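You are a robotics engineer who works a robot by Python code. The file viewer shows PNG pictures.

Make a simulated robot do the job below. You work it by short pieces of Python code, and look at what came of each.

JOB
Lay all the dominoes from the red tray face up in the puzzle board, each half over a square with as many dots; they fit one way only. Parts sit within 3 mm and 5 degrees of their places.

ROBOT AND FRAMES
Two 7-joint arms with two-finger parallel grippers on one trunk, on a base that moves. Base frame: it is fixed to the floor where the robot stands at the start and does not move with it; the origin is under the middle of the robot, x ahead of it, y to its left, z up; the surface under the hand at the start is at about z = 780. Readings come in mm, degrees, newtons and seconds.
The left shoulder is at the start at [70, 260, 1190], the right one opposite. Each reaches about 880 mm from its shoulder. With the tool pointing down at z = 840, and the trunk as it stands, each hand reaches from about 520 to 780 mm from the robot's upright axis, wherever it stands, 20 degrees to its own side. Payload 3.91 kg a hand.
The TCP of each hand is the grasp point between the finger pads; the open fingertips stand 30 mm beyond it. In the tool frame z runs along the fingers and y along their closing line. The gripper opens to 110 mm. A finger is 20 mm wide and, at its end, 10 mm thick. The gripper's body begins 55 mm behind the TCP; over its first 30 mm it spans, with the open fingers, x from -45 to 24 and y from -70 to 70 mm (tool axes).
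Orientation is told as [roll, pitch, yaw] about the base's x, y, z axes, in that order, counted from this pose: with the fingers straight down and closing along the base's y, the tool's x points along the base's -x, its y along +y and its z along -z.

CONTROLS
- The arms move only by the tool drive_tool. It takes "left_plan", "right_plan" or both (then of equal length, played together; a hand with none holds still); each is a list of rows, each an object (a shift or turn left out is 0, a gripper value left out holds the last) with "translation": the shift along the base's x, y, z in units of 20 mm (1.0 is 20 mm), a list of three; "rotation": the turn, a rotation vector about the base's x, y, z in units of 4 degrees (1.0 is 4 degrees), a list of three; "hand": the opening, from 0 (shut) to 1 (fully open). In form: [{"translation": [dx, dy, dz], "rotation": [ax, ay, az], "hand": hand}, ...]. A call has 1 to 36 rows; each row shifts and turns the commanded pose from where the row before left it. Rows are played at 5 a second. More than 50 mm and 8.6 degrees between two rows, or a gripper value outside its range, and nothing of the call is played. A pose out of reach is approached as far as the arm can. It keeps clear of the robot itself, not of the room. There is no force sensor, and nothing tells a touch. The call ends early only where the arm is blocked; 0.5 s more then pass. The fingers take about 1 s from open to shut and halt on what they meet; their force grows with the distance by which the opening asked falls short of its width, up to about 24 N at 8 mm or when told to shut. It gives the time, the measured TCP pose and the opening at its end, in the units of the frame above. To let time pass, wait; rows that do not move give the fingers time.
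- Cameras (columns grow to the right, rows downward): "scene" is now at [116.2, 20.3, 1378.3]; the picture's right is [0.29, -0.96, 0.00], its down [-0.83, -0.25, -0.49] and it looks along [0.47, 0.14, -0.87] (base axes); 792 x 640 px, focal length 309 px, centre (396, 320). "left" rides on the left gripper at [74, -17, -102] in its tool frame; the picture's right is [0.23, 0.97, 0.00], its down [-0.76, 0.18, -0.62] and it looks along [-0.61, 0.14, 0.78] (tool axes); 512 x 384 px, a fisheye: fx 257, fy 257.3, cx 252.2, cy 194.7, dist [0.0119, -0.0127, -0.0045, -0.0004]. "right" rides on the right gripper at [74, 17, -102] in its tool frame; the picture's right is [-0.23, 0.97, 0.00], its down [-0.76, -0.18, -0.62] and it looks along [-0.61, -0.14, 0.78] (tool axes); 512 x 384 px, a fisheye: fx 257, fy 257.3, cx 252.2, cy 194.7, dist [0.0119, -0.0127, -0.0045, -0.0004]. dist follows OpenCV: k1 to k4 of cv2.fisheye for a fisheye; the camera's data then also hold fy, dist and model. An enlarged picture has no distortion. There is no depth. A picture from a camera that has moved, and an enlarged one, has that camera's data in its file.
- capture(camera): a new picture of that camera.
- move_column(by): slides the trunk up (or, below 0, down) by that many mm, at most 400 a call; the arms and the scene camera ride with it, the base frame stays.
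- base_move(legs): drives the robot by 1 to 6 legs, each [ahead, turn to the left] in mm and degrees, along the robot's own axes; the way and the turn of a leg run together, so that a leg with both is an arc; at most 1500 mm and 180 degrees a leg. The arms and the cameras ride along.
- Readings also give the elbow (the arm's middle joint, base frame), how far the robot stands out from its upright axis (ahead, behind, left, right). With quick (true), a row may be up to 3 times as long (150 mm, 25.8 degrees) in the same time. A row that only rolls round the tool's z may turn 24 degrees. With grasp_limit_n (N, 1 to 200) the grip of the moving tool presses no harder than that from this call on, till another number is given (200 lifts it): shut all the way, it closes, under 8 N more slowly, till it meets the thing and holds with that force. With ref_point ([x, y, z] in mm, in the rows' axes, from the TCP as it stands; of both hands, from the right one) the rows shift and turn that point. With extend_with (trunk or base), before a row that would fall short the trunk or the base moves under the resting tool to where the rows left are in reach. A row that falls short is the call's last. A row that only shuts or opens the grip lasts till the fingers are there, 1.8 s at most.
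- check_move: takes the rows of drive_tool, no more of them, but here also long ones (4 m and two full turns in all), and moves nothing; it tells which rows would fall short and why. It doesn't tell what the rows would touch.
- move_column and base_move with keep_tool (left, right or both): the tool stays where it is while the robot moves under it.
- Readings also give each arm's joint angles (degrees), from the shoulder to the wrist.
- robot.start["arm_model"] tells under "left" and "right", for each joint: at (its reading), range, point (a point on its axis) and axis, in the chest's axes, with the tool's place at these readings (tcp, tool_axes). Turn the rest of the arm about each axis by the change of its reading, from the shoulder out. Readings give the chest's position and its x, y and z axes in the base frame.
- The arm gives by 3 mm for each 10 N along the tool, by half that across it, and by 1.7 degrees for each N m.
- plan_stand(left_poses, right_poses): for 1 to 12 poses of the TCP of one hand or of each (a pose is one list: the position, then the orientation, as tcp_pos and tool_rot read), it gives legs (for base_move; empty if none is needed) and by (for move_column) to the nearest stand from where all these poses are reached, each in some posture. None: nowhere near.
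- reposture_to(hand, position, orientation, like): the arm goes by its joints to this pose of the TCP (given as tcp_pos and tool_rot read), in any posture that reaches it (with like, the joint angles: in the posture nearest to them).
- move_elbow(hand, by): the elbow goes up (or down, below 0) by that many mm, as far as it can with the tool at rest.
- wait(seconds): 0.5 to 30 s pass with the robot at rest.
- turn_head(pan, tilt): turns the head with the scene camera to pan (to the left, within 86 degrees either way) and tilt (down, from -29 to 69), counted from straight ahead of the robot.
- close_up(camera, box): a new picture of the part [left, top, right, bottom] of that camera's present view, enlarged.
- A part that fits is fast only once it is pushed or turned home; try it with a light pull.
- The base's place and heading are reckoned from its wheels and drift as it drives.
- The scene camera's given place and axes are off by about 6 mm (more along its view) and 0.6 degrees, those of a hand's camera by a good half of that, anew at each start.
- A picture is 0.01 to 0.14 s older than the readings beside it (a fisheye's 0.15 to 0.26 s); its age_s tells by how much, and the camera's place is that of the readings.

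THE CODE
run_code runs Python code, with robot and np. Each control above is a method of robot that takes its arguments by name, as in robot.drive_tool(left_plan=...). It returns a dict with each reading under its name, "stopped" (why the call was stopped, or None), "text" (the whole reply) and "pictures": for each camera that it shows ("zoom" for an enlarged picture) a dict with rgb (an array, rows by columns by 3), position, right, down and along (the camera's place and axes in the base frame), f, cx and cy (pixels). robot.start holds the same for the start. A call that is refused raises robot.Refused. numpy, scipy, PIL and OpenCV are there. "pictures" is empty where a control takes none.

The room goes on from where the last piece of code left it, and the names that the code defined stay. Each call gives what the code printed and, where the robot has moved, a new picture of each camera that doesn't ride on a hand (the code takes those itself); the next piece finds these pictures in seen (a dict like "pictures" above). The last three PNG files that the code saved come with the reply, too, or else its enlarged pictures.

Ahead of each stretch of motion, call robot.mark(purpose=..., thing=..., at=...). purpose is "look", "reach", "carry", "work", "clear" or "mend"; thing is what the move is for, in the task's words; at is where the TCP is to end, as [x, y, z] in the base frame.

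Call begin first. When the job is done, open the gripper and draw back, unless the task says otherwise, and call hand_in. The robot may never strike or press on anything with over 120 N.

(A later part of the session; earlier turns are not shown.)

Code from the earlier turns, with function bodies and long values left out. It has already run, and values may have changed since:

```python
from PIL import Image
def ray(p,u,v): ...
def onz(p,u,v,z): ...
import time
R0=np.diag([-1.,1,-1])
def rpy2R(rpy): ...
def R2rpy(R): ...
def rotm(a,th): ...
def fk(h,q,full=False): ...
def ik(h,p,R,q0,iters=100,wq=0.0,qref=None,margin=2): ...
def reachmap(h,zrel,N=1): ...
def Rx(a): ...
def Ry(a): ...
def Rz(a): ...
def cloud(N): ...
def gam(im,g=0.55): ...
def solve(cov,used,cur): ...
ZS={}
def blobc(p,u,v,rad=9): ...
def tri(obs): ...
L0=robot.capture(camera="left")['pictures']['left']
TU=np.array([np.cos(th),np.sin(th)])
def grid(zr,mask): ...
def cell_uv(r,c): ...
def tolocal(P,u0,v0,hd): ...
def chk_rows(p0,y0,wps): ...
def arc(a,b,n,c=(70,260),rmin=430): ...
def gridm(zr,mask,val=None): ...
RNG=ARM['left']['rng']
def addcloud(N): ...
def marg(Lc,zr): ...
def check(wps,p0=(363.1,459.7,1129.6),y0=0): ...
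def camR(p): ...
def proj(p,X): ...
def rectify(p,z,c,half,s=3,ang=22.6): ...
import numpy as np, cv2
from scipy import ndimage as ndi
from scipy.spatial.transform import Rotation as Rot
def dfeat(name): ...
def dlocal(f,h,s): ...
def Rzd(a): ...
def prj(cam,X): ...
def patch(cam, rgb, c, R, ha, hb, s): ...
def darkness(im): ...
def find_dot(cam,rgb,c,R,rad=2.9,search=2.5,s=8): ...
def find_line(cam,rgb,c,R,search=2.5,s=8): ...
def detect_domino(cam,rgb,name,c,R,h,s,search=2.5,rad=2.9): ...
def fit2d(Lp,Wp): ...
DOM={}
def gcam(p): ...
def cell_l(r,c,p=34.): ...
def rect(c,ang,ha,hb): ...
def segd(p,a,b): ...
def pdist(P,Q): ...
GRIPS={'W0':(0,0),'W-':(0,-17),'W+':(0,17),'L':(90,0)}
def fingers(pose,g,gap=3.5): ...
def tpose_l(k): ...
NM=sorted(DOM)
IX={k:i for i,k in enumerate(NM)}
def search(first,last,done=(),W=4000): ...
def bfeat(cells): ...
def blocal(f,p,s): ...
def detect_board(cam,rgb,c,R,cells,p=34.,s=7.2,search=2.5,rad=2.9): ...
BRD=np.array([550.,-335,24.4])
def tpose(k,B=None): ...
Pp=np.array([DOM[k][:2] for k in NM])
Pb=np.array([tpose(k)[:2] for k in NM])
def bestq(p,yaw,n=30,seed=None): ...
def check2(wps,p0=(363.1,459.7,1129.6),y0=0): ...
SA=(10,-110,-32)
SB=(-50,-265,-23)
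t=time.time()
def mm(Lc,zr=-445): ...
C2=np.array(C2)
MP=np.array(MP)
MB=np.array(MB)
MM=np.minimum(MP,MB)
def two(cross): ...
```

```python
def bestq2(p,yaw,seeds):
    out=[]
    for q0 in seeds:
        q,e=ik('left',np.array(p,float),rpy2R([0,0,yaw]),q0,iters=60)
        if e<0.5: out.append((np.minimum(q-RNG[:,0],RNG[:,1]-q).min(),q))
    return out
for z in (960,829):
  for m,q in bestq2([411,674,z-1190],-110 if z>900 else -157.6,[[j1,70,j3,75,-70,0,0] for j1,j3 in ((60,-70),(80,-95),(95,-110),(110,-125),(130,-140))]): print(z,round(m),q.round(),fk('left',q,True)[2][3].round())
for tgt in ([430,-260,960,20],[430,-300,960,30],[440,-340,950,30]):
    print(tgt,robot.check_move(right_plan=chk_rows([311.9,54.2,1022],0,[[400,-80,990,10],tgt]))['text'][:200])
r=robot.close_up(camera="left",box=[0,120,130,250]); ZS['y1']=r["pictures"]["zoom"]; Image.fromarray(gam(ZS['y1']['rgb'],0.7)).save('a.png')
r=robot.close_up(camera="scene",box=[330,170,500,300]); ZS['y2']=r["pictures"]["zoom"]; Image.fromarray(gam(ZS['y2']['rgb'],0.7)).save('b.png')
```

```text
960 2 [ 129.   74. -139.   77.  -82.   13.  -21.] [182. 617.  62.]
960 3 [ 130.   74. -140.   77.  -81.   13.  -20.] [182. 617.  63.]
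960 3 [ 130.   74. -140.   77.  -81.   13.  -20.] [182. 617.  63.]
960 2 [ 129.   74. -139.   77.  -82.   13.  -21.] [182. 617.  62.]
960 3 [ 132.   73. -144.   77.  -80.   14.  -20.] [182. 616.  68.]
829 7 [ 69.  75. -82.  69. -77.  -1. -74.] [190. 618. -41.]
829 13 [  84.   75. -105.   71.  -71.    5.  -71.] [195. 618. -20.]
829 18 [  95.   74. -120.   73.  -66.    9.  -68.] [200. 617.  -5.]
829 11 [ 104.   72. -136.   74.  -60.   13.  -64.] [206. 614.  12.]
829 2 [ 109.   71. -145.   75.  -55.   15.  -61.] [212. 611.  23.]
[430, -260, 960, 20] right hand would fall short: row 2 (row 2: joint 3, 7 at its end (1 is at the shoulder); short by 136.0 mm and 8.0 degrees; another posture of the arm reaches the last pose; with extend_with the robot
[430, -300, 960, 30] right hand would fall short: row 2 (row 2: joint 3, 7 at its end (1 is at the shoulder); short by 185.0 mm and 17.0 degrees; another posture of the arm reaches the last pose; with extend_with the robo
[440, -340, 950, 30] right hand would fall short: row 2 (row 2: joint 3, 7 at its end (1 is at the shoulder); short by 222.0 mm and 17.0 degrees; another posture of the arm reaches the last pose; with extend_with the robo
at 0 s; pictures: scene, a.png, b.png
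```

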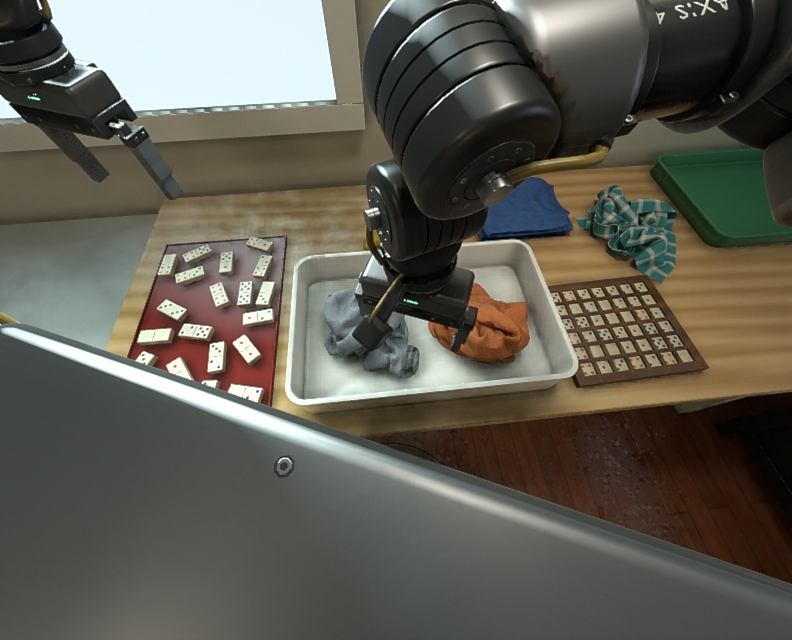

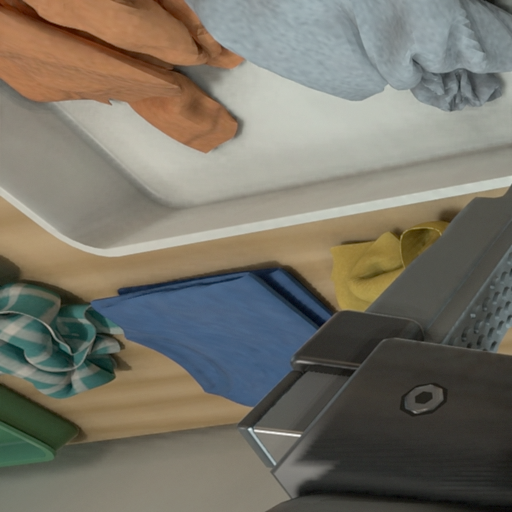

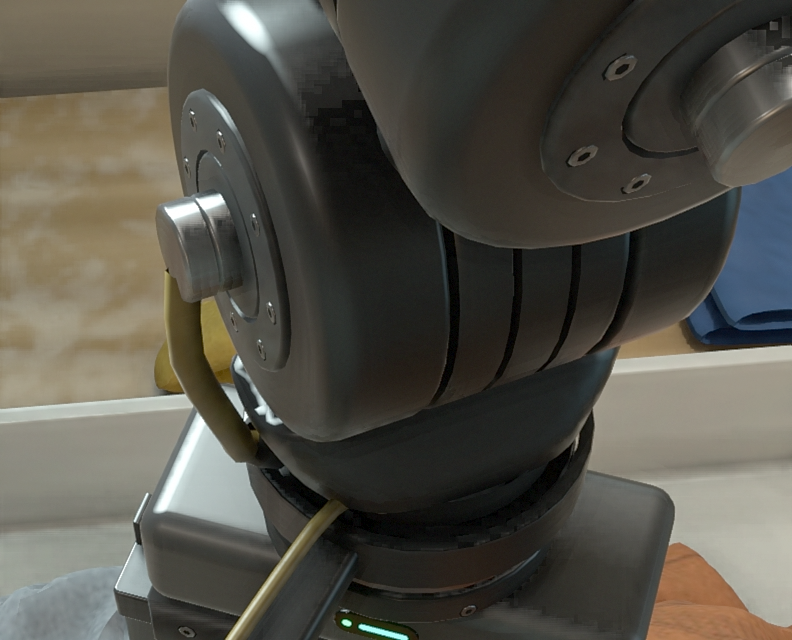

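```python
STATE={}
def upd(r):
    for k in ('left_tcp_pos','left_tool_rot','left_opening','left_joint angles','right_tcp_pos','right_tool_rot','robot x, y, heading','chest position','left_elbow','time'):
        if k in r: STATE[k]=r[k]
    if r.get('stopped'): print('STOPPED:',r['stopped'])
    return r
upd(robot.start)
def show(): print('t',STATE['time'],'tcp',STATE['left_tcp_pos'],STATE['left_tool_rot'],'open',STATE['left_opening'],'q',STATE['left_joint angles'],'base',STATE['robot x, y, heading'],STATE['chest position'])
from scipy.interpolate import CubicSpline
def smooth_rows(P,Y,H=None,vmax=46,wmax=8.2,ramp=(3,4),nmin=2,R_start=None):
    # P: dense positions, Y: dense yaw (deg), H: dense opening (mm)
    P=np.array(P,float);Y=np.array(Y,float)
    ds=np.maximum(np.linalg.norm(np.diff(P,axis=0),axis=1)/vmax,np.abs(np.diff(Y))/wmax)+1e-9; s=np.r_[0,np.cumsum(ds)]
    n=nmin
    while True:
        i=np.arange(n); w=np.minimum(1,np.minimum((i+1)/(ramp[0]+1),(n-i)/(ramp[1]+1)))
        if w.sum()>=s[-1]: break
        n+=1
    u=np.r_[0,np.cumsum(w)]/w.sum()*s[-1]
    Pi=np.c_[[np.interp(u,s,P[:,k]) for k in range(3)]].T; Yi=np.interp(u,s,Y)
    rows=[]
    for k in range(n):
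        rv=np.array([0,0,Yi[k+1]-Yi[k]])
        row={"translation":[float(x) for x in (Pi[k+1]-Pi[k])/20],"rotation":[float(x) for x in rv/4]}
        if H is not None: row["hand"]=float(np.clip(np.interp(u[k+1],s,H)/110,0,1))
        rows.append(row)
    return rows
sp=CubicSpline([0,.4,1],[[311.9,54.2,1082],[405,-70,1045],[430,-290,1000]]); ss=np.linspace(0,1,60)
rrows=smooth_rows(sp(ss),-70*ss)
robot.mark(purpose="reach",thing="domino 0-4",at=[405,660,945])
upd(robot.move_column(by=60)); show()
print(robot.check_move(right_plan=rrows)['text'])
```

```text
t 1.4 tcp [362.1, 459.3, 1188.3] [-0.2, -0.1, 0.0] open 110.1 q [-8.0, 128.5, 17.5, 124.2, -71.4, 34.5, 138.9] base [-3.2, 0.1, -0.4] [1.0, -0.0, 1249.8]
every row is in reach
at 1 s; pictures: scene
```

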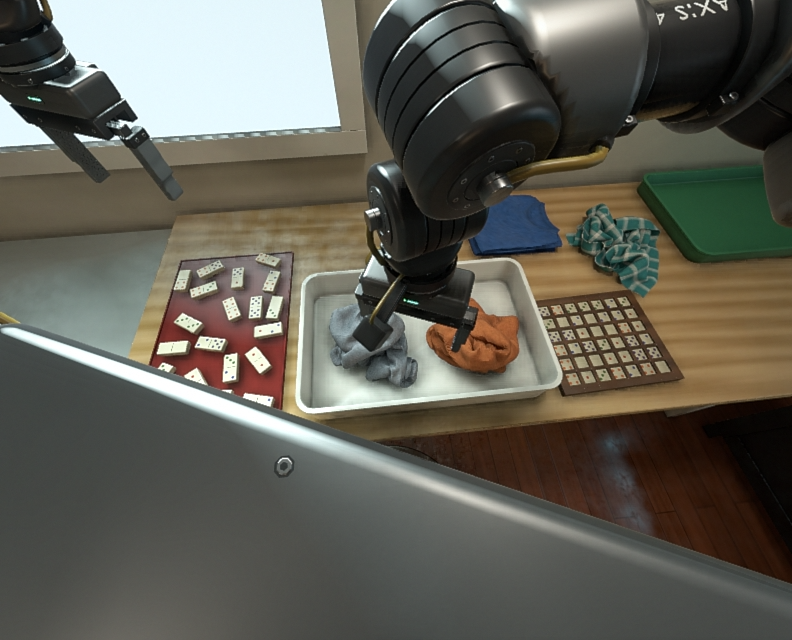

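```python
VIEWS=[]
def fish_uv(p,X):
    c=(np.atleast_2d(X)-p['position'])@camR(p); r=np.hypot(c[:,0],c[:,1]); th=np.arctan2(r,c[:,2]); k=p['dist']
    td=th*(1+k[0]*th**2+k[1]*th**4+k[2]*th**6+k[3]*th**8)
    return np.c_[p['cx']+p['f']*td*c[:,0]/r,p['cy']+p['fy']*td*c[:,1]/r]
def newview(tag=''):
    r=upd(robot.capture(camera="left")); p=r['pictures']['left']
    V=dict(tag=tag,full=p,pics=[],o=np.array(p['position']),R=camR(p),tcp=np.array(STATE['left_tcp_pos']),rot=np.array(STATE['left_tool_rot']),open=STATE['left_opening'],q=STATE['left_joint angles'],stand=STAND,obs=[])
    VIEWS.append(V); return V
def zoom(V,X=None,box=None,pad=8,minw=86):
    if box is None:
        uv=fish_uv(V['full'],X); lo=uv.min(0)-pad; hi=uv.max(0)+pad; c=(lo+hi)/2; w=np.maximum(hi-lo,minw)
        box=np.r_[c-w/2,c+w/2]
    box=np.clip(box,0,[511,383,512,384])
    if box[2]-box[0]<12 or box[3]-box[1]<12: return None
    z=robot.close_up(camera="left",box=[int(round(b)) for b in box])['pictures']['zoom']
    if np.linalg.norm(z['position']-V['o'])>0.05: print('pose changed',z['position']-V['o'])
    V['pics'].append(z); return z
def boxpts(pose,z,ha,hb): return np.c_[rect(pose,pose[2],ha,hb),np.full(4,z)]
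STAND=0
VIEWS.append(dict(tag='start',full=L0,pics=[ZS['l1'],ZS['l2']],o=np.array(L0['position']),R=camR(L0),tcp=np.array(robot.start['left_tcp_pos']),rot=np.array(robot.start['left_tool_rot']),open=110.1,q=robot.start['left_joint angles'],stand=0,obs=[]))
V=newview('up')
for b in ([200,0,290,90],[280,0,370,90],[200,70,290,160],[280,70,370,160]): zoom(V,box=b)
for V in VIEWS:
    Rt=rpy2R(V['rot']); print(Rt.T@(V['o']-V['tcp']),Rot.from_matrix(Rt.T@V['R']).as_rotvec(degrees=True))
robot.mark(purpose="clear",thing="right arm out of the left arm's way",at=[430,-290,1000])
upd(robot.drive_tool(right_plan=rrows)); print(STATE['right_tcp_pos'],STATE['right_tool_rot'])
S_=bestq2([411,660,945-1250],-100,[[j1,70,j3,75,-70,0,0] for j1,j3 in ((80,-95),(95,-110),(110,-125))])
for m,q in S_: print(m,q.round())
```

```text
[  74.02291069  -19.17717311 -101.49603305] [-32.45764653 -25.70698752  73.90684784]
[  73.32308629  -16.9539491  -101.3695646 ] [-32.48553649 -25.62275128  73.79435203]
[430.1, -288.7, 999.4] [0.0, 0.1, -70.2]
2.0 [ 89.  77. -97.  77. -82.   2. -11.]
5.716290978084103 [  99.   77. -111.   78.  -78.    5.   -9.]
10.269938817755516 [ 109.   76. -126.   79.  -74.    8.   -7.]
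at 4 s; pictures: scene, 135_zoom.png, 136_zoom.png, 137_zoom.png
```

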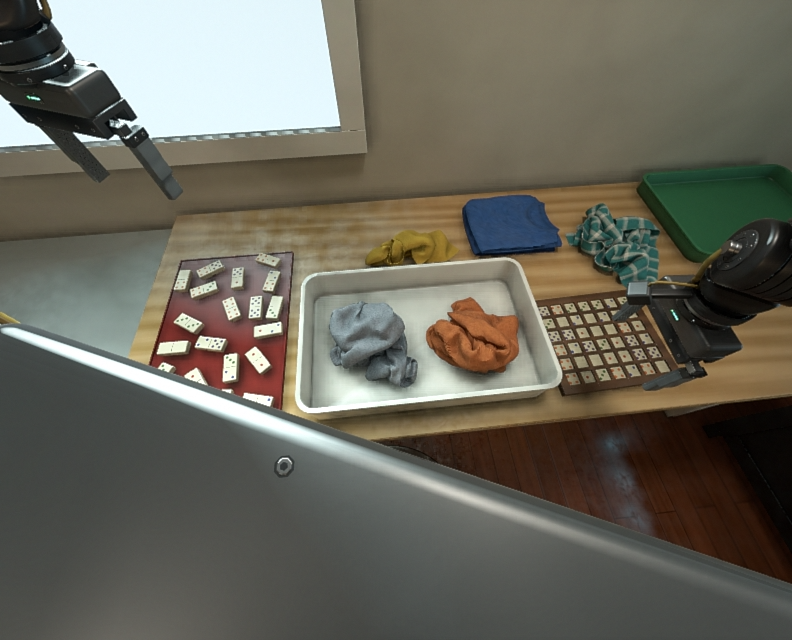

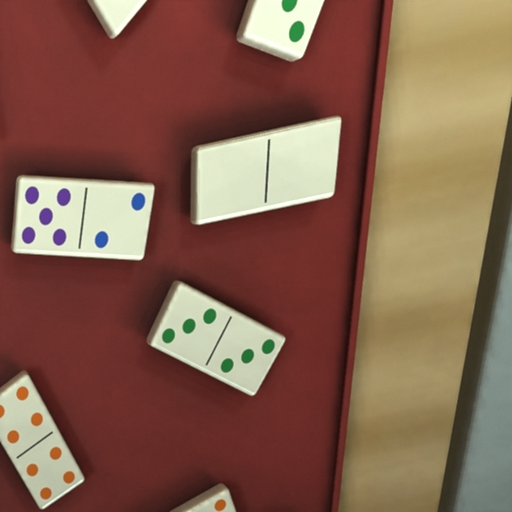

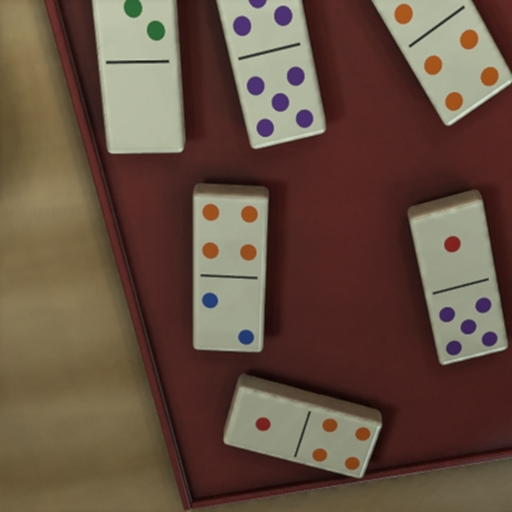

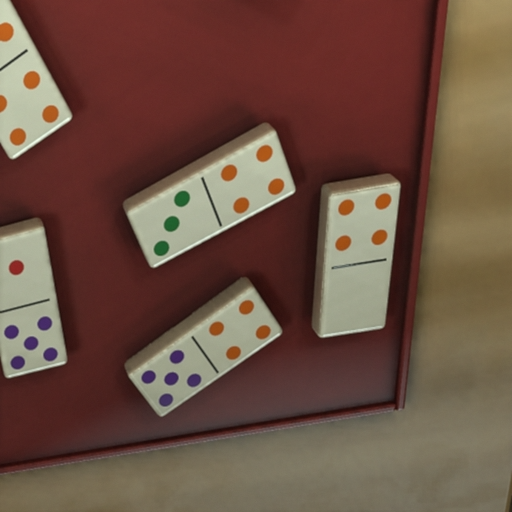

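```python
robot.mark(purpose="reach",thing="domino 0-4",at=[411,660,945])
try:
    upd(robot.reposture_to(hand="left",position=[411,660,945],orientation=[0,0,-100],like=[112,75,-130,79,-73,9,-6])); show()
    V=newview('hover0'); Image.fromarray(V['full']['rgb']).resize((1024,768),Image.LANCZOS).save('a.png')
except robot.Refused as e: print(e)
```

```text
t 8.8 tcp [411.7, 659.8, 945.3] [-0.2, -0.1, -99.8] open 110.1 q [107.3, 76.1, -123.0, 78.6, -75.1, 7.2, -7.7] base [-3.2, 0.1, -0.4] [1.1, -0.0, 1250.5]
at 9 s; pictures: scene, a.png
```

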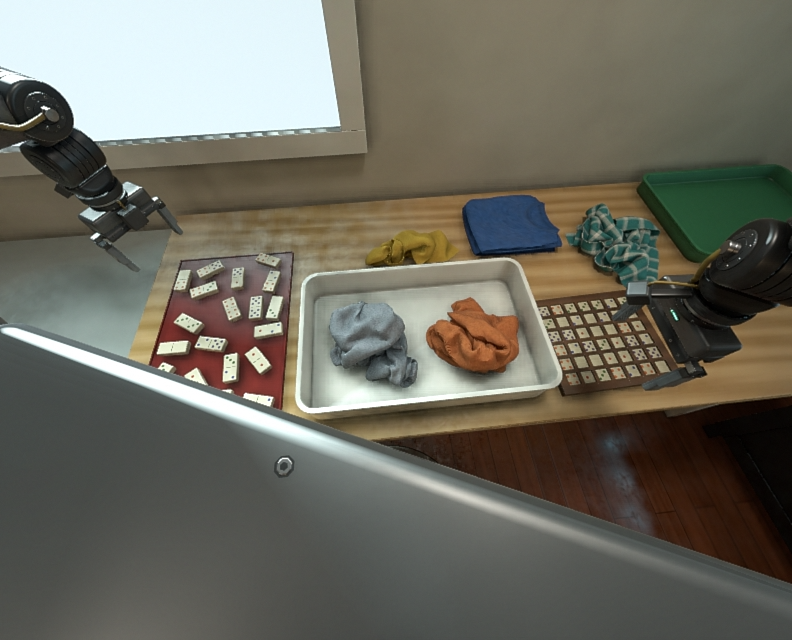

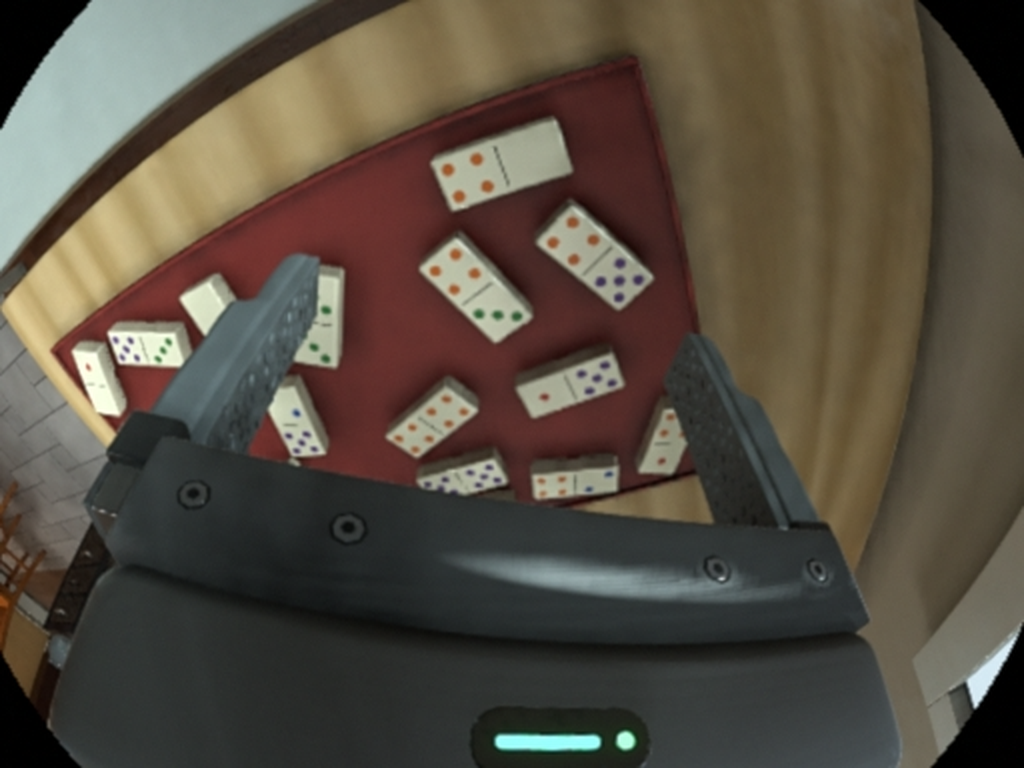

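```python
V=VIEWS[-1]
for k in ('04','34','45','15','44','14','35','01','25','24'): zoom(V,boxpts(DOM[k],804,31,14))
src3=r'''
from scipy.optimize import least_squares
from scipy.sparse import lil_matrix
def vcam(V,pic,usev=True):
    o,R=vpose(V,usev); return dict(o=o,R=R,f=pic['f'],cx=pic['cx'],cy=pic['cy'])
def vpose(V,usev=True,mount=None,d=None):
    m=CAL['mount'] if mount is None else mount
    o=V['o']+V['R']@m[:3]; R=V['R']@Rot.from_rotvec(np.radians(m[3:])).as_matrix()
    if d is None: d=V.get('d',np.zeros(6)) if usev else np.zeros(6)
    dR=Rot.from_rotvec(np.radians(d[3:])).as_matrix(); c=V['tcp']
    return c+dR@(o-c)+d[:3],dR@R
def nrm(pic,uv): return np.array([(uv[0]-pic['cx'])/pic['f'],(uv[1]-pic['cy'])/pic['f'],1.])
def observe_tray(V,names,search=2.5):
    V['obs']=[o for o in V['obs'] if o[0]!='T' or o[1] not in names]
    for k in names:
        best={}
        for pic in V['pics']:
            cam=vcam(V,pic); c=np.r_[DOM[k][:2],CAL['zt']]; uv,d=prj(cam,c)
            if d[0]<0 or np.abs(uv-256).max()>480: continue
            o,info=detect_domino(cam,pic['rgb'],k,c,Rzd(DOM[k][2]),CAL['h'],CAL['s'],search=search)
            for f,uv,X in o:
                if f not in best or pic['f']>best[f][0]: best[f]=(pic['f'],nrm(pic,uv))
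        for f,(ff,n) in best.items(): V['obs'].append(('T',k,f,n/np.linalg.norm(n)))
def hit(o,R,n,z):
    d=np.atleast_2d(n)@R.T; return o+d*((z-o[2])/d[:,2])[:,None]
'''
open('vis3.py','w').write(src3); exec(src3)
CAL=dict(mount=np.zeros(6),zt=804.,h=17.,s=7.2)
for V in VIEWS:
    observe_tray(V,NM,search=4.5); o,R=vpose(V); print(V['tag'],len(V['obs']))
    for k in ('04','34','45','15','44','14','35','25'):
        ob=[x for x in V['obs'] if x[1]==k]
        if len(ob)>2:
            c,t,e=fit2d([dlocal(x[2],17,7.2) for x in ob],hit(o,R,[x[3] for x in ob],804)); print('  ',k,len(ob),(np.r_[c,t]-DOM[k]).round(2),e.max().round(2))
Rt=rpy2R(V['rot']); print(Rt.T@(V['o']-V['tcp']),Rot.from_matrix(Rt.T@V['R']).as_rotvec(degrees=True))
Image.fromarray(np.hstack([p['rgb'] for p in V['pics'][:2]])).save('a.png')
```

```text
start 138
   04 6 [ 0.01  0.06 -0.14] 0.18
   34 9 [-0. -0. -0.] 0.05
   45 11 [-0. -0.  0.] 0.14
   15 8 [ 0.   -0.    0.01] 0.06
   44 10 [ 0. -0. -0.] 0.05
   14 7 [ 0.   -0.    0.01] 0.1
   35 10 [0.   0.03 0.1 ] 0.11
   25 9 [-0. -0.  0.] 0.08
up 108
   04 6 [-1.83  0.88  0.03] 0.19
   34 9 [-1.73  0.97  0.12] 0.1
   45 11 [-1.99  1.03  0.08] 0.1
   15 8 [-1.84  1.2   0.12] 0.15
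   44 10 [-1.4   1.25  0.03] 0.13
   14 7 [-2.04  1.54  0.18] 0.11
   25 9 [-1.12  1.14  0.11] 0.09
hover0 77
   04 4 [-2.09  2.39  0.08] 0.09
   34 9 [-2.1   1.61  0.18] 0.16
   45 11 [-1.53  2.11  0.1 ] 0.17
   15 6 [-1.74  1.68  0.19] 0.16
   44 8 [-2.28  0.93  0.1 ] 0.23
   14 5 [-1.66  2.1   0.05] 0.12
   35 8 [-4.42  0.14  0.36] 0.48
   25 6 [-2.96  0.29  0.19] 0.13
[  75.00268017  -17.49816543 -100.77059181] [-32.59440114 -25.834905    73.84582879]
at 9 s; pictures: a.png
```

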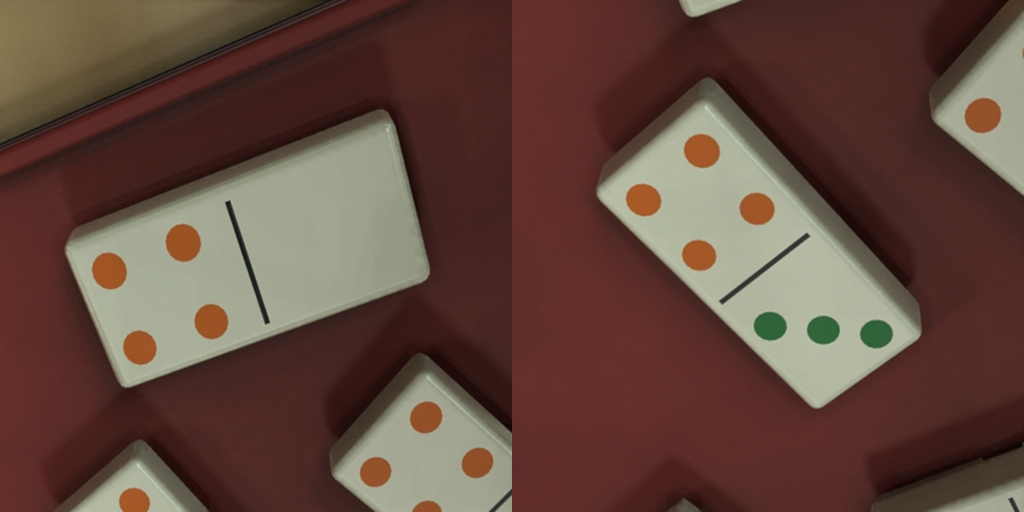

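```python
src4=r'''
def rv(v): return Rot.from_rotvec(np.radians(v)).as_matrix()
def refresh_readings():
    ts=[];rs=[]
    for V in VIEWS:
        Rt=rpy2R(V['rot']); ts.append(Rt.T@(V['o']-V['tcp'])); rs.append(Rt.T@V['R'])
    CAL['gt']=np.mean(ts,0); CAL['gR']=Rot.from_matrix(np.array(rs)).mean().as_matrix()
    for V in VIEWS: setreading(V)
def setreading(V):
    R1=rpy2R(V['rot']); R2=V['R']@CAL['gR'].T; Rm=Rot.from_matrix(np.array([R1,R2])).mean().as_matrix()
    V['Rr']=Rm; V['pr']=(V['tcp']+V['o']-Rm@CAL['gt'])/2
def tpose_v(V,d=None):
    if 'Rr' not in V: setreading(V)
    d=V.get('d',np.zeros(6)) if d is None else d
    return V['pr']+d[:3],rv(d[3:])@V['Rr']
def mountT(m=None):
    m=CAL['mount'] if m is None else m
    return np.array([74,-17,-102.])+m[:3],rv(m[3:])@CAL['R0']
def vpose(V,usev=True,mount=None,d=None):
    p,R=tpose_v(V,d if usev else np.zeros(6)); t,Rc=mountT(mount); return p+R@t,R@Rc
def edge_pts(pic,a,b,n=8,w=5):
    im=cv2.GaussianBlur(pic['rgb'].astype(np.float32),(0,0),0.8); a=np.array(a,float);b=np.array(b,float); d=(b-a)/np.linalg.norm(b-a); nn=np.array([-d[1],d[0]]); out=[]
    ts=np.arange(-w,w+.01,.25)
    for s in np.linspace(0,1,n):
        p=a+(b-a)*s; pr=0
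        pr=np.mean([[ndi.map_coordinates(im[...,c],[(p[1]+e*d[1]+ts*nn[1]),(p[0]+e*d[0]+ts*nn[0])],order=1) for c in range(3)] for e in (-1,0,1)],0)
        g=np.linalg.norm(np.gradient(pr,axis=1),axis=0); i=g.argmax(); ww=np.clip(g-0.6*g[i],0,None)*(np.abs(ts-ts[i])<1.5)
        out.append(p+nn*(ww*ts).sum()/ww.sum())
    return np.array(out)
def fing_res(m):
    t,Rc=mountT(m); res=[]
    for P,D,N in FOBS:
        d=N@Rc.T; nn=np.cross(d,D); nn/=np.linalg.norm(nn,axis=1)[:,None]; res.append(nn@(P-t))
    return res
def bundle(views,free_cal=True,verbose=True,sig_t=0.5,sig_r=0.08):
    names=sorted({o[1] for V in views for o in V['obs'] if o[0]=='T'}); pl=sorted({o[1] for V in views for o in V['obs'] if o[0]=='P'})
    stands=sorted({V['stand'] for V in views if V['stand']!=STAND})
    idx={};x0=[]
    def add(k,v): idx[k]=np.arange(len(x0),len(x0)+len(v)); x0.extend(v)
    add('m',CAL['mount']); add('g',[CAL['zt'],CAL['h'],CAL['s']]); add('B',list(BRD)+[CAL['zb'],CAL['pitch'],CAL['sb'],CAL['zp']])
    for k in names: add(('T',k),DOM[k])
    for k in pl: add(('P',k),PLC[k])
    for s in stands: add(('S',s),SOFF.get(s,np.zeros(3)))
    for i,V in enumerate(views): add(('V',i),V.get('d',np.zeros(6)))
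    x0=np.array(x0,float); blocks=[]
    for i,V in enumerate(views):
        gs={}
        for o in V['obs']: gs.setdefault((o[0],o[1]),[]).append(o)
        for (kind,k),ob in gs.items():
            N=np.array([o[3] for o in ob]); e1=np.cross(N,[0,1,0]); e1/=np.linalg.norm(e1,axis=1)[:,None]; e2=np.cross(N,e1)
            if kind=='B': A=np.array([[2.5-o[2][1],3-o[2][2],0] for o in ob]); Bm=np.array([[o[2][3],o[2][4],0] for o in ob]); C=0*A
            else:
                C=np.array([dlocal(o[2],0,0) for o in ob]); A=np.array([dlocal(o[2],1,0) for o in ob])-C; Bm=np.array([dlocal(o[2],0,1) for o in ob])-C
            blocks.append((i,kind,k,e1,e2,A,Bm,C))
    def fun(x,sp=None):
        R_=[];m=x[idx['m']]; zt,h,s=x[idx['g']]; B=x[idx['B']]; t,Rc=mountT(m); cams=[]
        def dep(n,keys):
            if sp is not None: sp.append((n,np.concatenate([idx[k] for k in keys])))
        for i,V in enumerate(views):
            d=x[idx['V',i]]; p,R=tpose_v(V,d); o=p+R@t; R=R@Rc
            if V['stand']!=STAND:
                so=x[idx['S',V['stand']]]; Rs=Rzd(so[2]); o=Rs@o+[so[0],so[1],0]; R=Rs@R
            cams.append((o,R)); R_.append(np.r_[d[:3]/sig_t,d[3:]/sig_r]); dep(6,[('V',i)])
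        for i,kind,k,e1,e2,A,Bm,C in blocks:
            if kind=='T': P=x[idx['T',k]]; X=(A*h+Bm*s+C)@Rzd(P[2]).T+[P[0],P[1],zt]; ks=['g',('T',k)]
            elif kind=='P': P=x[idx['P',k]]; X=((A*h+Bm*s+C)@Rzd(P[2]).T+[P[0],P[1],0])@Rzd(B[2]).T+[B[0],B[1],B[6]]; ks=['g','B',('P',k)]
            else: X=(A*B[4]+Bm*B[5])@Rzd(B[2]).T+B[[0,1,3]]; ks=['B']
            o,R=cams[i]; c=(X-o)@R; c/=np.linalg.norm(c,axis=1)[:,None]
            r=np.r_[(c*e1).sum(1),(c*e2).sum(1)]/0.0005; R_.append(np.sign(r)*np.sqrt(2*4*(np.sqrt(1+r*r/4)-1)))
            st=views[i]['stand']; dep(len(r),ks+['m',('V',i)]+([('S',st)] if st!=STAND else []))
        fr=np.concatenate([[r.mean()] for r in fing_res(m)])/0.3; R_.append(fr); dep(len(fr),['m'])
        R_.append(np.r_[m[:3]/2.5,m[3:]/0.35]); dep(6,['m'])
        R_.append(np.r_[(h-17)/PRI['h'],(s-7.2)/0.2]); dep(2,['g'])
        R_.append(np.r_[(B-x0[idx['B']])/[50,50,10,20,1,1,20],(B[4]-34)/PRI['h']]); dep(8,['B'])
        for st in stands: R_.append(x[idx['S',st]]/[20,20,2]); dep(3,[('S',st)])
        return np.concatenate(R_)
    sp=[]; r0=fun(x0,sp); J=lil_matrix((len(r0),len(x0)),dtype=int); a=0
    for n,cols in sp: J[a:a+n,cols]=1; a+=n
    from scipy.optimize._numdiff import approx_derivative,group_columns
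    J=J.tocsr(); grp=group_columns(J); x=x0.copy()
    for it in range(12):
        r=fun(x); Jm=approx_derivative(fun,x,method='2-point',abs_step=1e-4,f0=r,sparsity=(J,grp)); H=(Jm.T@Jm).toarray()+1e-6*np.eye(len(x)); dx=-np.linalg.solve(H,Jm.T@r)
        st=1
        while st>0.01 and (fun(x+st*dx)**2).sum()>(r**2).sum(): st/=2
        x+=st*dx
        if np.abs(st*dx).max()<0.01: break
    r=fun(x); sd=np.sqrt(np.diag(np.linalg.inv(H)))
    CAL['mount']=x[idx['m']]; CAL['zt'],CAL['h'],CAL['s']=x[idx['g']]; B=x[idx['B']]; BRD[:]=B[:3]; CAL['zb'],CAL['pitch'],CAL['sb'],CAL['zp']=B[3:]
    for k in names: DOM[k]=x[idx['T',k]]
    for k in pl: PLC[k]=x[idx['P',k]]
    for s in stands: SOFF[s]=x[idx['S',s]]
    for i,V in enumerate(views): V['d']=x[idx['V',i]]
    if verbose:
        print('BA it',it,'rms',np.sqrt((r**2).mean()).round(2),'mount',CAL['mount'].round(2),'sd',sd[idx['m']].round(2)); print(' zt,h,s',x[idx['g']].round(3),sd[idx['g']].round(3),'B',B.round(2),'fing',[r.mean().round(2).item() for r in fing_res(CAL['mount'])],{s:SOFF[s].round(2) for s in stands})
        for V in views[-6:]: print('  ',V['tag'],len(V['obs']),V['d'].round(2))
'''
open('vis4.py','w').write(src4); exec(src4)
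refresh_readings(); CAL['R0']=CAL['gR'].copy(); CAL.update(zb=793.,pitch=34.,sb=7.2,zp=813.); PLC={}; SOFF={}; PRI=dict(h=0.2)
FOBS=[]
def addf(pic,a,b,P,D):
    E=edge_pts(pic,a,b); N=np.array([nrm(pic,e) for e in E]); FOBS.append((np.array(P,float),np.array(D,float),N/np.linalg.norm(N,axis=1)[:,None])); return E
w=55.0
E=[addf(ZS['f1'],(347.6,125),(348.4,195),(0,-w,30),(1,0,0)),addf(ZS['f1'],(326,87),(340,90),(10,0,30),(0,1,0)),addf(ZS['f1'],(343,216),(300,295),(-10,-w,0),(0,0,1)),
   addf(ZS['f2'],(104,72),(65,143),(0,w,30),(1,0,0)),addf(ZS['f2'],(114,65.4),(125,68),(10,0,30),(0,1,0)),addf(ZS['f2'],(65,162),(130,315),(-10,w,0),(0,0,1))]
print([r.round(2) for r in fing_res(np.zeros(6))])
bundle(VIEWS)
```

```text
[array([0.69, 0.7 , 0.68, 0.7 , 1.28, 0.69, 1.27, 0.67]), array([-2.84, -2.84, -2.84, -2.83, -2.83, -2.82, -2.84, -2.84]), array([-0.54, -0.82, -0.57, -0.6 , -0.8 , -0.6 , -0.64, -0.87]), array([-2.22, -2.22, -2.21, -2.22, -2.2 , -2.21, -2.2 , -2.2 ]), array([-2.59, -2.59, -2.59, -2.59, -2.59, -2.6 , -2.6 , -2.59]), array([-0.24, -0.27, -0.27, -0.28, -0.28, -0.29, -0.3 , -0.31])]
BA it 6 rms 0.21 mount [ 1.13 -1.31  4.58 -0.35 -0.19 -0.06] sd [0.29 0.35 0.44 0.06 0.06 0.15]
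 zt,h,s [802.679  16.952   7.18 ] [0.739 0.03  0.015] B [ 550.  -335.    24.4  793.    34.     7.2  813. ] fing [-0.01, -0.15, 0.09, 0.1, -0.12, -0.4] {}
   start 138 [-0.31  0.36 -0.26 -0.    0.04  0.04]
   up 108 [ 0.06 -0.28  0.84  0.03 -0.06 -0.01]
   hover0 77 [ 0.26 -0.08 -0.58  0.    0.01 -0.  ]
at 9 s; pictures: none, as the robot has not moved
```

```python
def cur_pose():
    V=VIEWS[-1]
    if V.get('t')==STATE['time'] or np.allclose(V['tcp'],STATE['left_tcp_pos']): p,R=tpose_v(V)
    else: p,R=np.array(STATE['left_tcp_pos']),rpy2R(STATE['left_tool_rot'])
    return p,R
YAW=[-100.]   # unwrapped yaw of the left tool
def cur():
    p,R=cur_pose(); e=R2rpy(R); y=e[2]+360*np.round((YAW[0]-e[2])/360); return p,y,e[:2]
def ease(s): s=np.clip(s,0,1); return s*s*(3-2*s)
def bez(C,n=80):
    from scipy.special import comb
    C=np.array(C,float); k=len(C)-1; s=np.linspace(0,1,n)[:,None]
    return sum(comb(k,i)*s**i*(1-s)**(k-i)*C[i] for i in range(k+1))
def drive(rows,yaw_end=None,**kw):
    r=upd(robot.drive_tool(left_plan=rows,**kw))
    if yaw_end is not None: YAW[0]=yaw_end
    return r
def near(a,ref): return a+360*np.round((ref-a)/360)
p,y,tl=cur(); print(p,y,tl)
D=DOM['04']; psi=near(D[2],y); tgt=np.r_[D[:2],CAL['zt']+30+14]
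P=bez([p,np.r_[tgt[:2],p[2]-30],tgt]); s=np.linspace(0,1,len(P))
rows=smooth_rows(P,y+(psi-y)*ease(s*1.1),110+(42-110)*ease(s*1.2),ramp=(2,3))
print(len(rows),robot.check_move(left_plan=rows)['text'])
robot.mark(purpose="reach",thing="domino 0-4",at=[float(x) for x in np.r_[D[:2],CAL['zt']+23]])
r=drive(rows,psi); show(); print(tgt,psi)
V=newview('pre04')
for k in ('04','34','45','33'): zoom(V,boxpts(DOM[k],803,31,14))
observe_tray(V,NM); bundle(VIEWS)
Image.fromarray(np.hstack([cv2.resize(V['full']['rgb'],(683,512)),V['pics'][0]['rgb']])).save('a.png')
print(cur(),DOM['04'])
```

```text
[412.20233825 660.07090251 944.53977169] -99.81748171685004 [-0.2114749 -0.163372 ]
10 every row is in reach
t 11.3 tcp [409.6, 676.1, 847.9] [0.0, 0.1, -157.5] open 42.9 q [91.0, 71.9, -125.9, 70.6, -56.7, 11.2, -65.6] base [-3.2, 0.1, -0.4] [-0.6, 1.0, 1247.3]
[410.28879478 677.3341213  846.67929266] -157.5304317715426
BA it 4 rms 0.23 mount [ 1.21 -1.51  4.45 -0.34 -0.19 -0.13] sd [0.28 0.32 0.43 0.05 0.05 0.14]
 zt,h,s [802.615  16.952   7.179] [0.589 0.024 0.013] B [ 550.  -335.    24.4  793.    34.     7.2  813. ] fing [0.14, -0.18, 0.21, 0.15, -0.03, -0.42] {}
   start 138 [-0.37  0.27 -0.47 -0.01  0.05  0.06]
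   up 108 [ 0.03 -0.35  0.64  0.02 -0.05  0.01]
   hover0 77 [-0.11 -0.44 -0.84 -0.01  0.01  0.02]
   pre04 20 [ 0.46  0.52  0.66 -0.    0.   -0.05]
(array([409.88462635, 676.06598004, 847.82326491]), np.float64(-157.60537340718744), array([-0.05140451,  0.03473401])) [ 409.78066329  677.08332734 -157.374812  ]
at 11 s; pictures: scene, a.png
```

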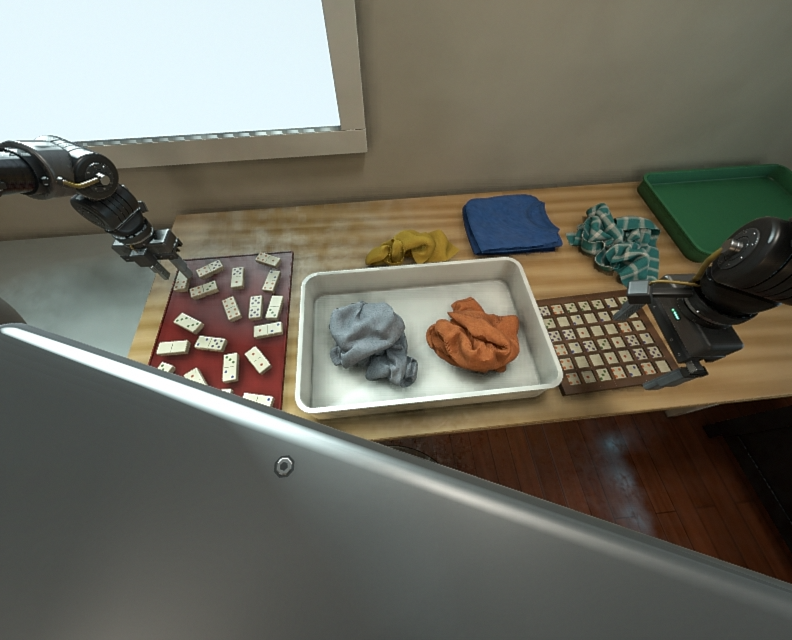

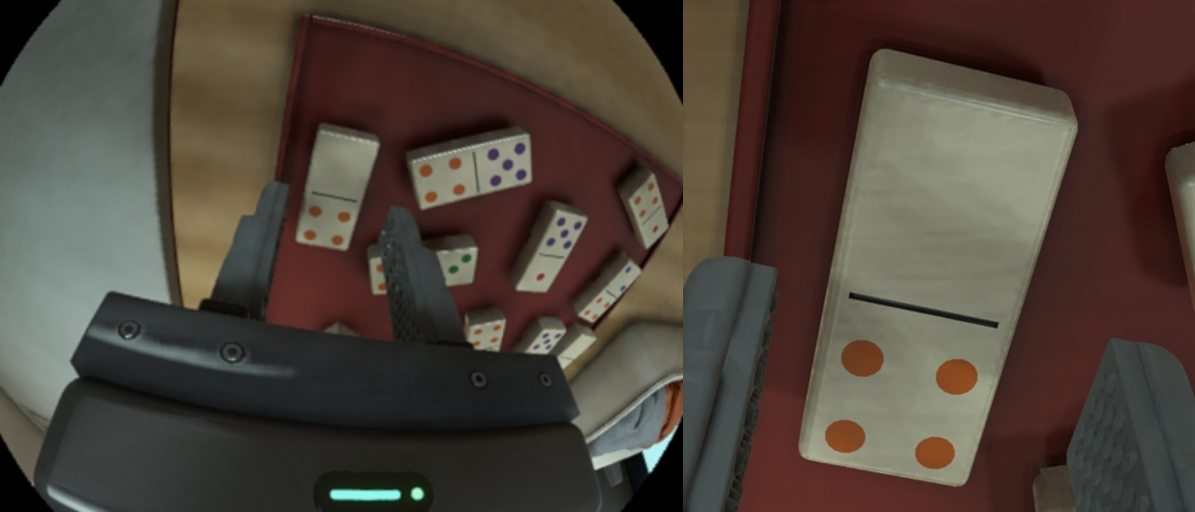

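```python
def fclear(k,g,opening,others):
    half=14 if GRIPS[g][0]==0 else 31
    return min([(min(pdist(F,rect(DOM[j],DOM[j][2],31,14)) for F in fingers(DOM[k],g,gap=opening/2-half)),j) for j in others if j!=k]+[(99,'')])
print(fclear('04','W0',43,NM),fclear('04','W0',36,NM))
p,y,tl=cur(); D=DOM['04']; psi=near(D[2],y); tgt=np.r_[D[:2],CAL['zt']+30-7]
P=bez([p,np.r_[tgt[:2],p[2]-8],tgt]); s=np.linspace(0,1,len(P))
rows=smooth_rows(P,y+(psi-y)*s,np.full(len(P),37.),vmax=12,ramp=(1,2))
rows+=[{"hand":0.0}]
r=drive(rows,psi); show()
V=newview('grip04'); zoom(V,boxpts(DOM['04'],795,33,22)); 
for k in ('34','45','15'): zoom(V,boxpts(DOM[k],803,31,14))
Image.fromarray(np.hstack([cv2.resize(V['full']['rgb'],(683,512)),V['pics'][0]['rgb']])).save('a.png')
observe_tray(V,[k for k in NM if k!='04']); bundle(VIEWS); print(cur())
```

```text
(np.float64(5.520284116543564), '45') (np.float64(8.51730813137558), '45')
t 13.2 tcp [408.2, 677.2, 825.1] [0.0, 0.0, -157.5] open 27.0 q [86.5, 70.2, -125.8, 68.1, -52.6, 12.4, -65.1] base [-3.2, 0.1, -0.4] [-0.4, 0.9, 1247.3]
BA it 6 rms 0.25 mount [ 1.19 -1.58  4.38 -0.33 -0.17 -0.15] sd [0.27 0.31 0.43 0.05 0.05 0.14]
 zt,h,s [802.887  16.945   7.176] [0.533 0.022 0.011] B [ 550.  -335.    24.4  793.    34.     7.2  813. ] fing [0.21, -0.21, 0.25, 0.18, -0.0, -0.41] {}
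   start 138 [-0.39  0.23 -0.42 -0.    0.04  0.07]
   up 108 [ 0.03 -0.37  0.66  0.03 -0.06  0.02]
   hover0 77 [-0.29 -0.69 -0.73 -0.03  0.01  0.02]
   pre04 20 [ 0.18  0.24  0.82 -0.02  0.01 -0.05]
   grip04 26 [ 0.48  0.59 -0.34  0.06 -0.03 -0.02]
(array([409.40814957, 677.02299191, 824.71286022]), np.float64(-157.58804668254498), array([-0.09051612,  0.03147329]))
at 13 s; pictures: scene, a.png
```

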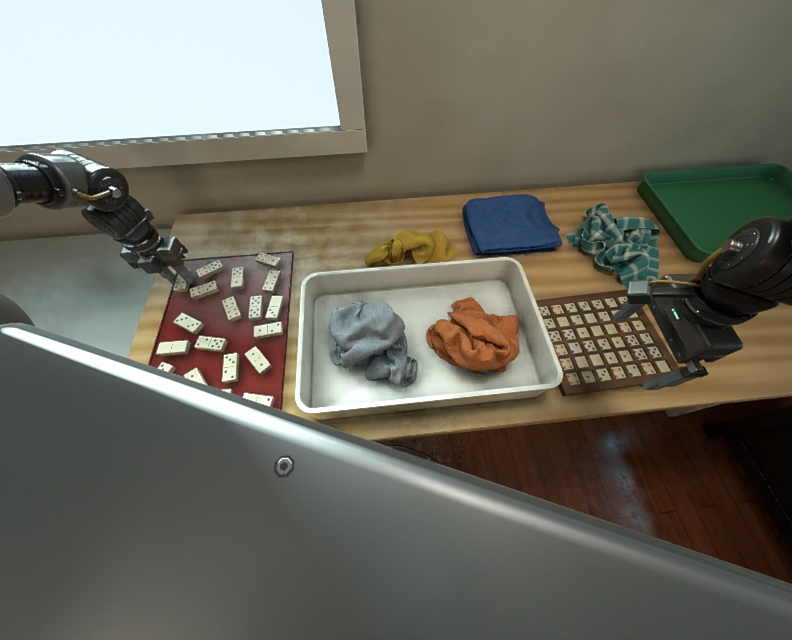

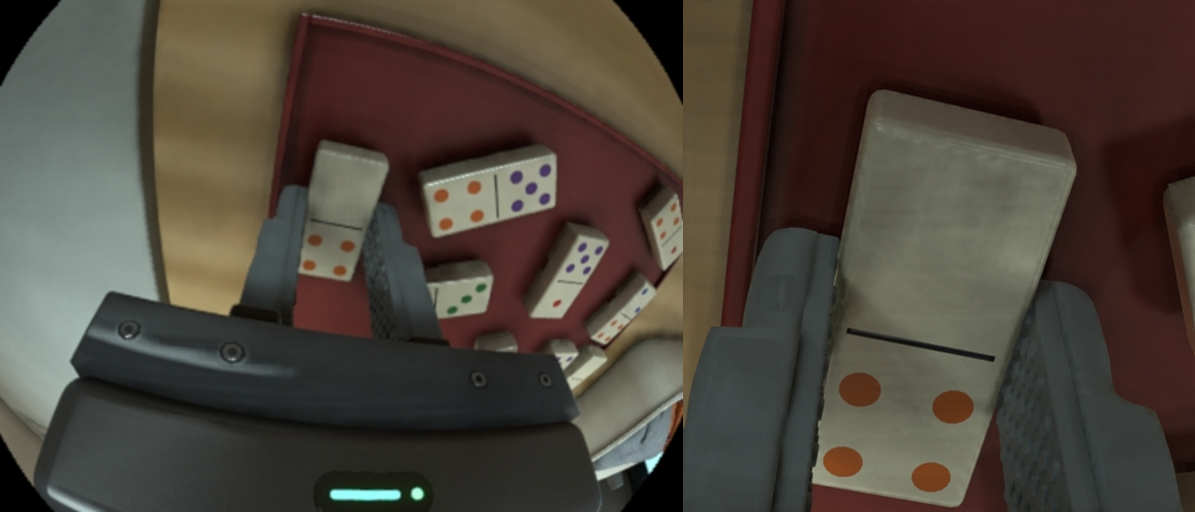

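```python
src5=r'''
def inhand(V,k,g_init,search=3.0,verbose=True):
    # g_init: (x,y,z in tool frame of the top centre, yaw of the domino's axis from -tool x)
    t,Rc=mountT(); x0=np.r_[g_init,0,0]
    def pose(x): return x[:3],R0@Rzd(x[3])@rv([x[4],x[5],0])
    x=x0.copy()
    for rep in range(2):
        c,R=pose(x); best={}
        for pic in V['pics']:
            cam=dict(o=t,R=Rc,f=pic['f'],cx=pic['cx'],cy=pic['cy']); uv,d=prj(cam,c)
            if np.abs(uv-256).max()>330: continue
            o,info=detect_domino(cam,pic['rgb'],k,c,R,CAL['h'],CAL['s'],search=search if rep==0 else 1.5)
            for f,uv,X in o:
                if f not in best or pic['f']>best[f][0]: best[f]=(pic['f'],nrm(pic,uv))
        if len(best)<2: print('inhand: too few features',len(best)); return None
        Lp=np.array([dlocal(f,CAL['h'],CAL['s']) for f in best]); N=np.array([v[1] for v in best.values()])
        def fun(x):
            c,R=pose(x); X=(Lp@R.T+c-t)@Rc
            return np.r_[((X[:,:2]/X[:,2:]-N[:,:2])/0.0004).ravel(),(x-x0)/[3,3,ZSIG[0],3,0.4,ZSIG[1]]]
        sol=least_squares(fun,x,loss='soft_l1'); x=sol.x
    sd=np.sqrt(np.diag(np.linalg.inv(sol.jac.T@sol.jac)))
    if verbose: print('inhand',k,len(best),'/',len(dfeat(k)),x.round(2),'sd',sd.round(2),'res',np.abs(sol.fun[:-6]).max().round(1))
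    return x
ZSIG=[0.7,0.5]
'''
open('vis5.py','w').write(src5); exec(src5)
V=VIEWS[-1]; p,R=tpose_v(V); c=R.T@(np.r_[DOM['04'][:2],CAL['zt']]-p); print(c)
t,Rc=mountT(); pic=V['pics'][0]; cam=dict(o=t,R=Rc,f=pic['f'],cx=pic['cx'],cy=pic['cy'])
HX=inhand(V,'04',np.r_[c,0])
im,ins,A,B=patch(cam,pic['rgb'],HX[:3],R0@Rzd(HX[3]),45,25,10); im=im.astype(np.uint8).copy()
cv2.rectangle(im,(110,140),(390,760),(0,255,0),1); Image.fromarray(im).save('a.png')
print(find_line(cam,pic['rgb'],HX[:3],R0@Rzd(HX[3])))
Pp=np.array([DOM[k][:2] for k in NM])
def mm(Lc,zr=-420):
    m=np.minimum(marg(Lc,zr),marg(Lc,zr+70)); rmax=np.sqrt(688**2-(-zr-190)**2)
    return np.minimum(m,(rmax-np.hypot(*(Lc-[70,260]).T))*0.45)
def legs_end(s,legs):
    x,y,h=s
    for d,a in legs:
        c=d if abs(a)<1e-6 else d*np.sin(np.radians(a)/2)/(np.radians(a)/2); x+=c*np.cos(np.radians(h+a/2)); y+=c*np.sin(np.radians(h+a/2)); h+=a
    return np.array([x,y,h])
print(NM)
for legs in ([[0,-42],[60,0]],[[0,-40],[90,0]],[[0,-55],[100,20]],[[0,-65],[100,30]],[[0,-75],[105,40]],[[-60,-20],[0,-35],[110,20]],[[0,-90],[105,55]]):
    s=legs_end((0,0,0),legs); a=mm(tolocal(Pp,*s)); b=mm(tolocal(Pb,*s)); print(legs,s.round(),round(s[:2]@TU),np.minimum(a,b).round().astype(int),b[IX['04']].round())
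```

```text
[ 0.04652019  0.20965127 21.82551571]
inhand 04 6 / 6 [-0.05 -0.04 21.96  0.22  0.08  0.06] sd [0.21 0.06 0.32 0.14 0.28 0.27] res 0.6
([array([2.74044560e-03, 9.96829804e+00, 2.19590465e+01]), array([ -0.11477642, -10.0313567 ,  21.95904651])], np.float64(21.908895283937454))
['00', '01', '02', '03', '04', '05', '11', '12', '13', '14', '15', '22', '23', '24', '25', '33', '34', '35', '44', '45', '55']
[[0, -42], [60, 0]] [ 45. -40. -42.] 26 [ 3 -1 -1 21 17 -1  9 15  2 24 24 -1  7 24 10  8 16 -1 25 15 24] 22.0
[[0, -40], [90, 0]] [ 69. -58. -40.] 41 [ 3 -1 -1 21 17 -1 11 16  1 23 24 -1  6 24 10  8 15  0 24 15 24] 23.0
[[0, -55], [100, 20]] [ 70. -70. -35.] 38 [ 7 -1  2 21 19  0 10 15  5 19 24  2 13 25 10 15 24  2 24 10 25] 19.0
[[0, -65], [100, 30]] [ 64. -76. -35.] 30 [ 8 -1  3 23 19  1 12 16  6 20 24  3 15 25 11 16 24  2 24 11 25] 20.0
[[0, -75], [105, 40]] [ 59. -84. -35.] 22 [ 8 -1  4 23 16  1 13 17  7 21 24  3 16 25 13 15 24  3 24 13 24] 21.0
[[-60, -20], [0, -35], [110, 20]] [ 19. -67. -35.] -9 [14  2  2 24 16  4 -3 15 12 20 24  9 -1 24  9 21 23  6 25  8 24] 16.0
[[0, -90], [105, 55]] [ 47. -90. -35.] 9 [ 8  0  5 24 16  2 12 19  8 22 25  5 14 25 14 16 24  5 24 13 24] 22.0
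at 13 s; pictures: a.png
```

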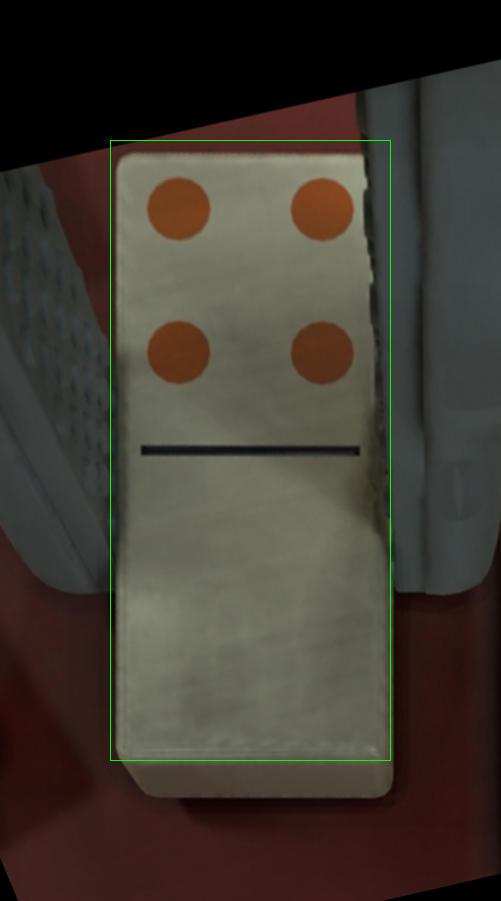

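```python
p,y,tl=cur()
P=bez([p,p+[0,0,60],np.r_[p[:2],945],[460,570,940],[490,470,940]]); s=np.linspace(0,1,len(P))
rows=smooth_rows(P,y+(-100-y)*ease((s-0.25)/0.75),ramp=(3,2))
print(len(rows),robot.check_move(left_plan=rows)['text'])
robot.mark(purpose="carry",thing="domino 0-4",at=[float(x) for x in np.r_[tpose('04')[:2],835]])
drive(rows,-100); show()
if STATE['left_opening']>24:
    r=upd(robot.base_move(legs=[[0,-55],[100,20]])); print(r['text']); YAW[0]=-135; STAND=1
```

```text
12 every row is in reach
t 16.1 tcp [487.5, 469.5, 940.9] [0.1, -0.4, -99.7] open 27.0 q [99.1, 59.5, -114.0, 96.2, -73.3, 3.1, 26.5] base [-3.2, 0.1, -0.4] [0.7, -0.4, 1253.1]
time: 20.7
left_tcp_pos: [738.2, 29.8, 940.9]
left_tool_rot: [0.1, -0.1, -135.4]
left_opening: 27.0
left_joint angles: [98.9, 59.5, -113.8, 96.4, -73.4, 2.9, 26.5]
left_elbow: [629.1, 229.9, 1272.1]
right_tcp_pos: [251.3, -556.3, 1000.5]
right_tool_rot: [0.1, 0.0, -105.6]
right_opening: 110.2
right_joint angles: [110.3, 43.1, -117.3, 126.2, -70.9, 4.4, -119.6]
right_elbow: [63.7, -681.1, 1341.8]
trunk travel left (down, up): [-762.0, 178.0]
robot x, y, heading: [68.0, -72.4, -35.6]
stands out: [546.0, 284.0, 648.0, 576.0]
chest position: [67.9, -71.0, 1251.9]
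chest axes: [[0.814, -0.5809, 0.0005], [0.5809, 0.814, 0.0007], [-0.0008, -0.0002, 1.0]]
head pan, tilt: [16.8, 60.5]
at 21 s; pictures: scene
```

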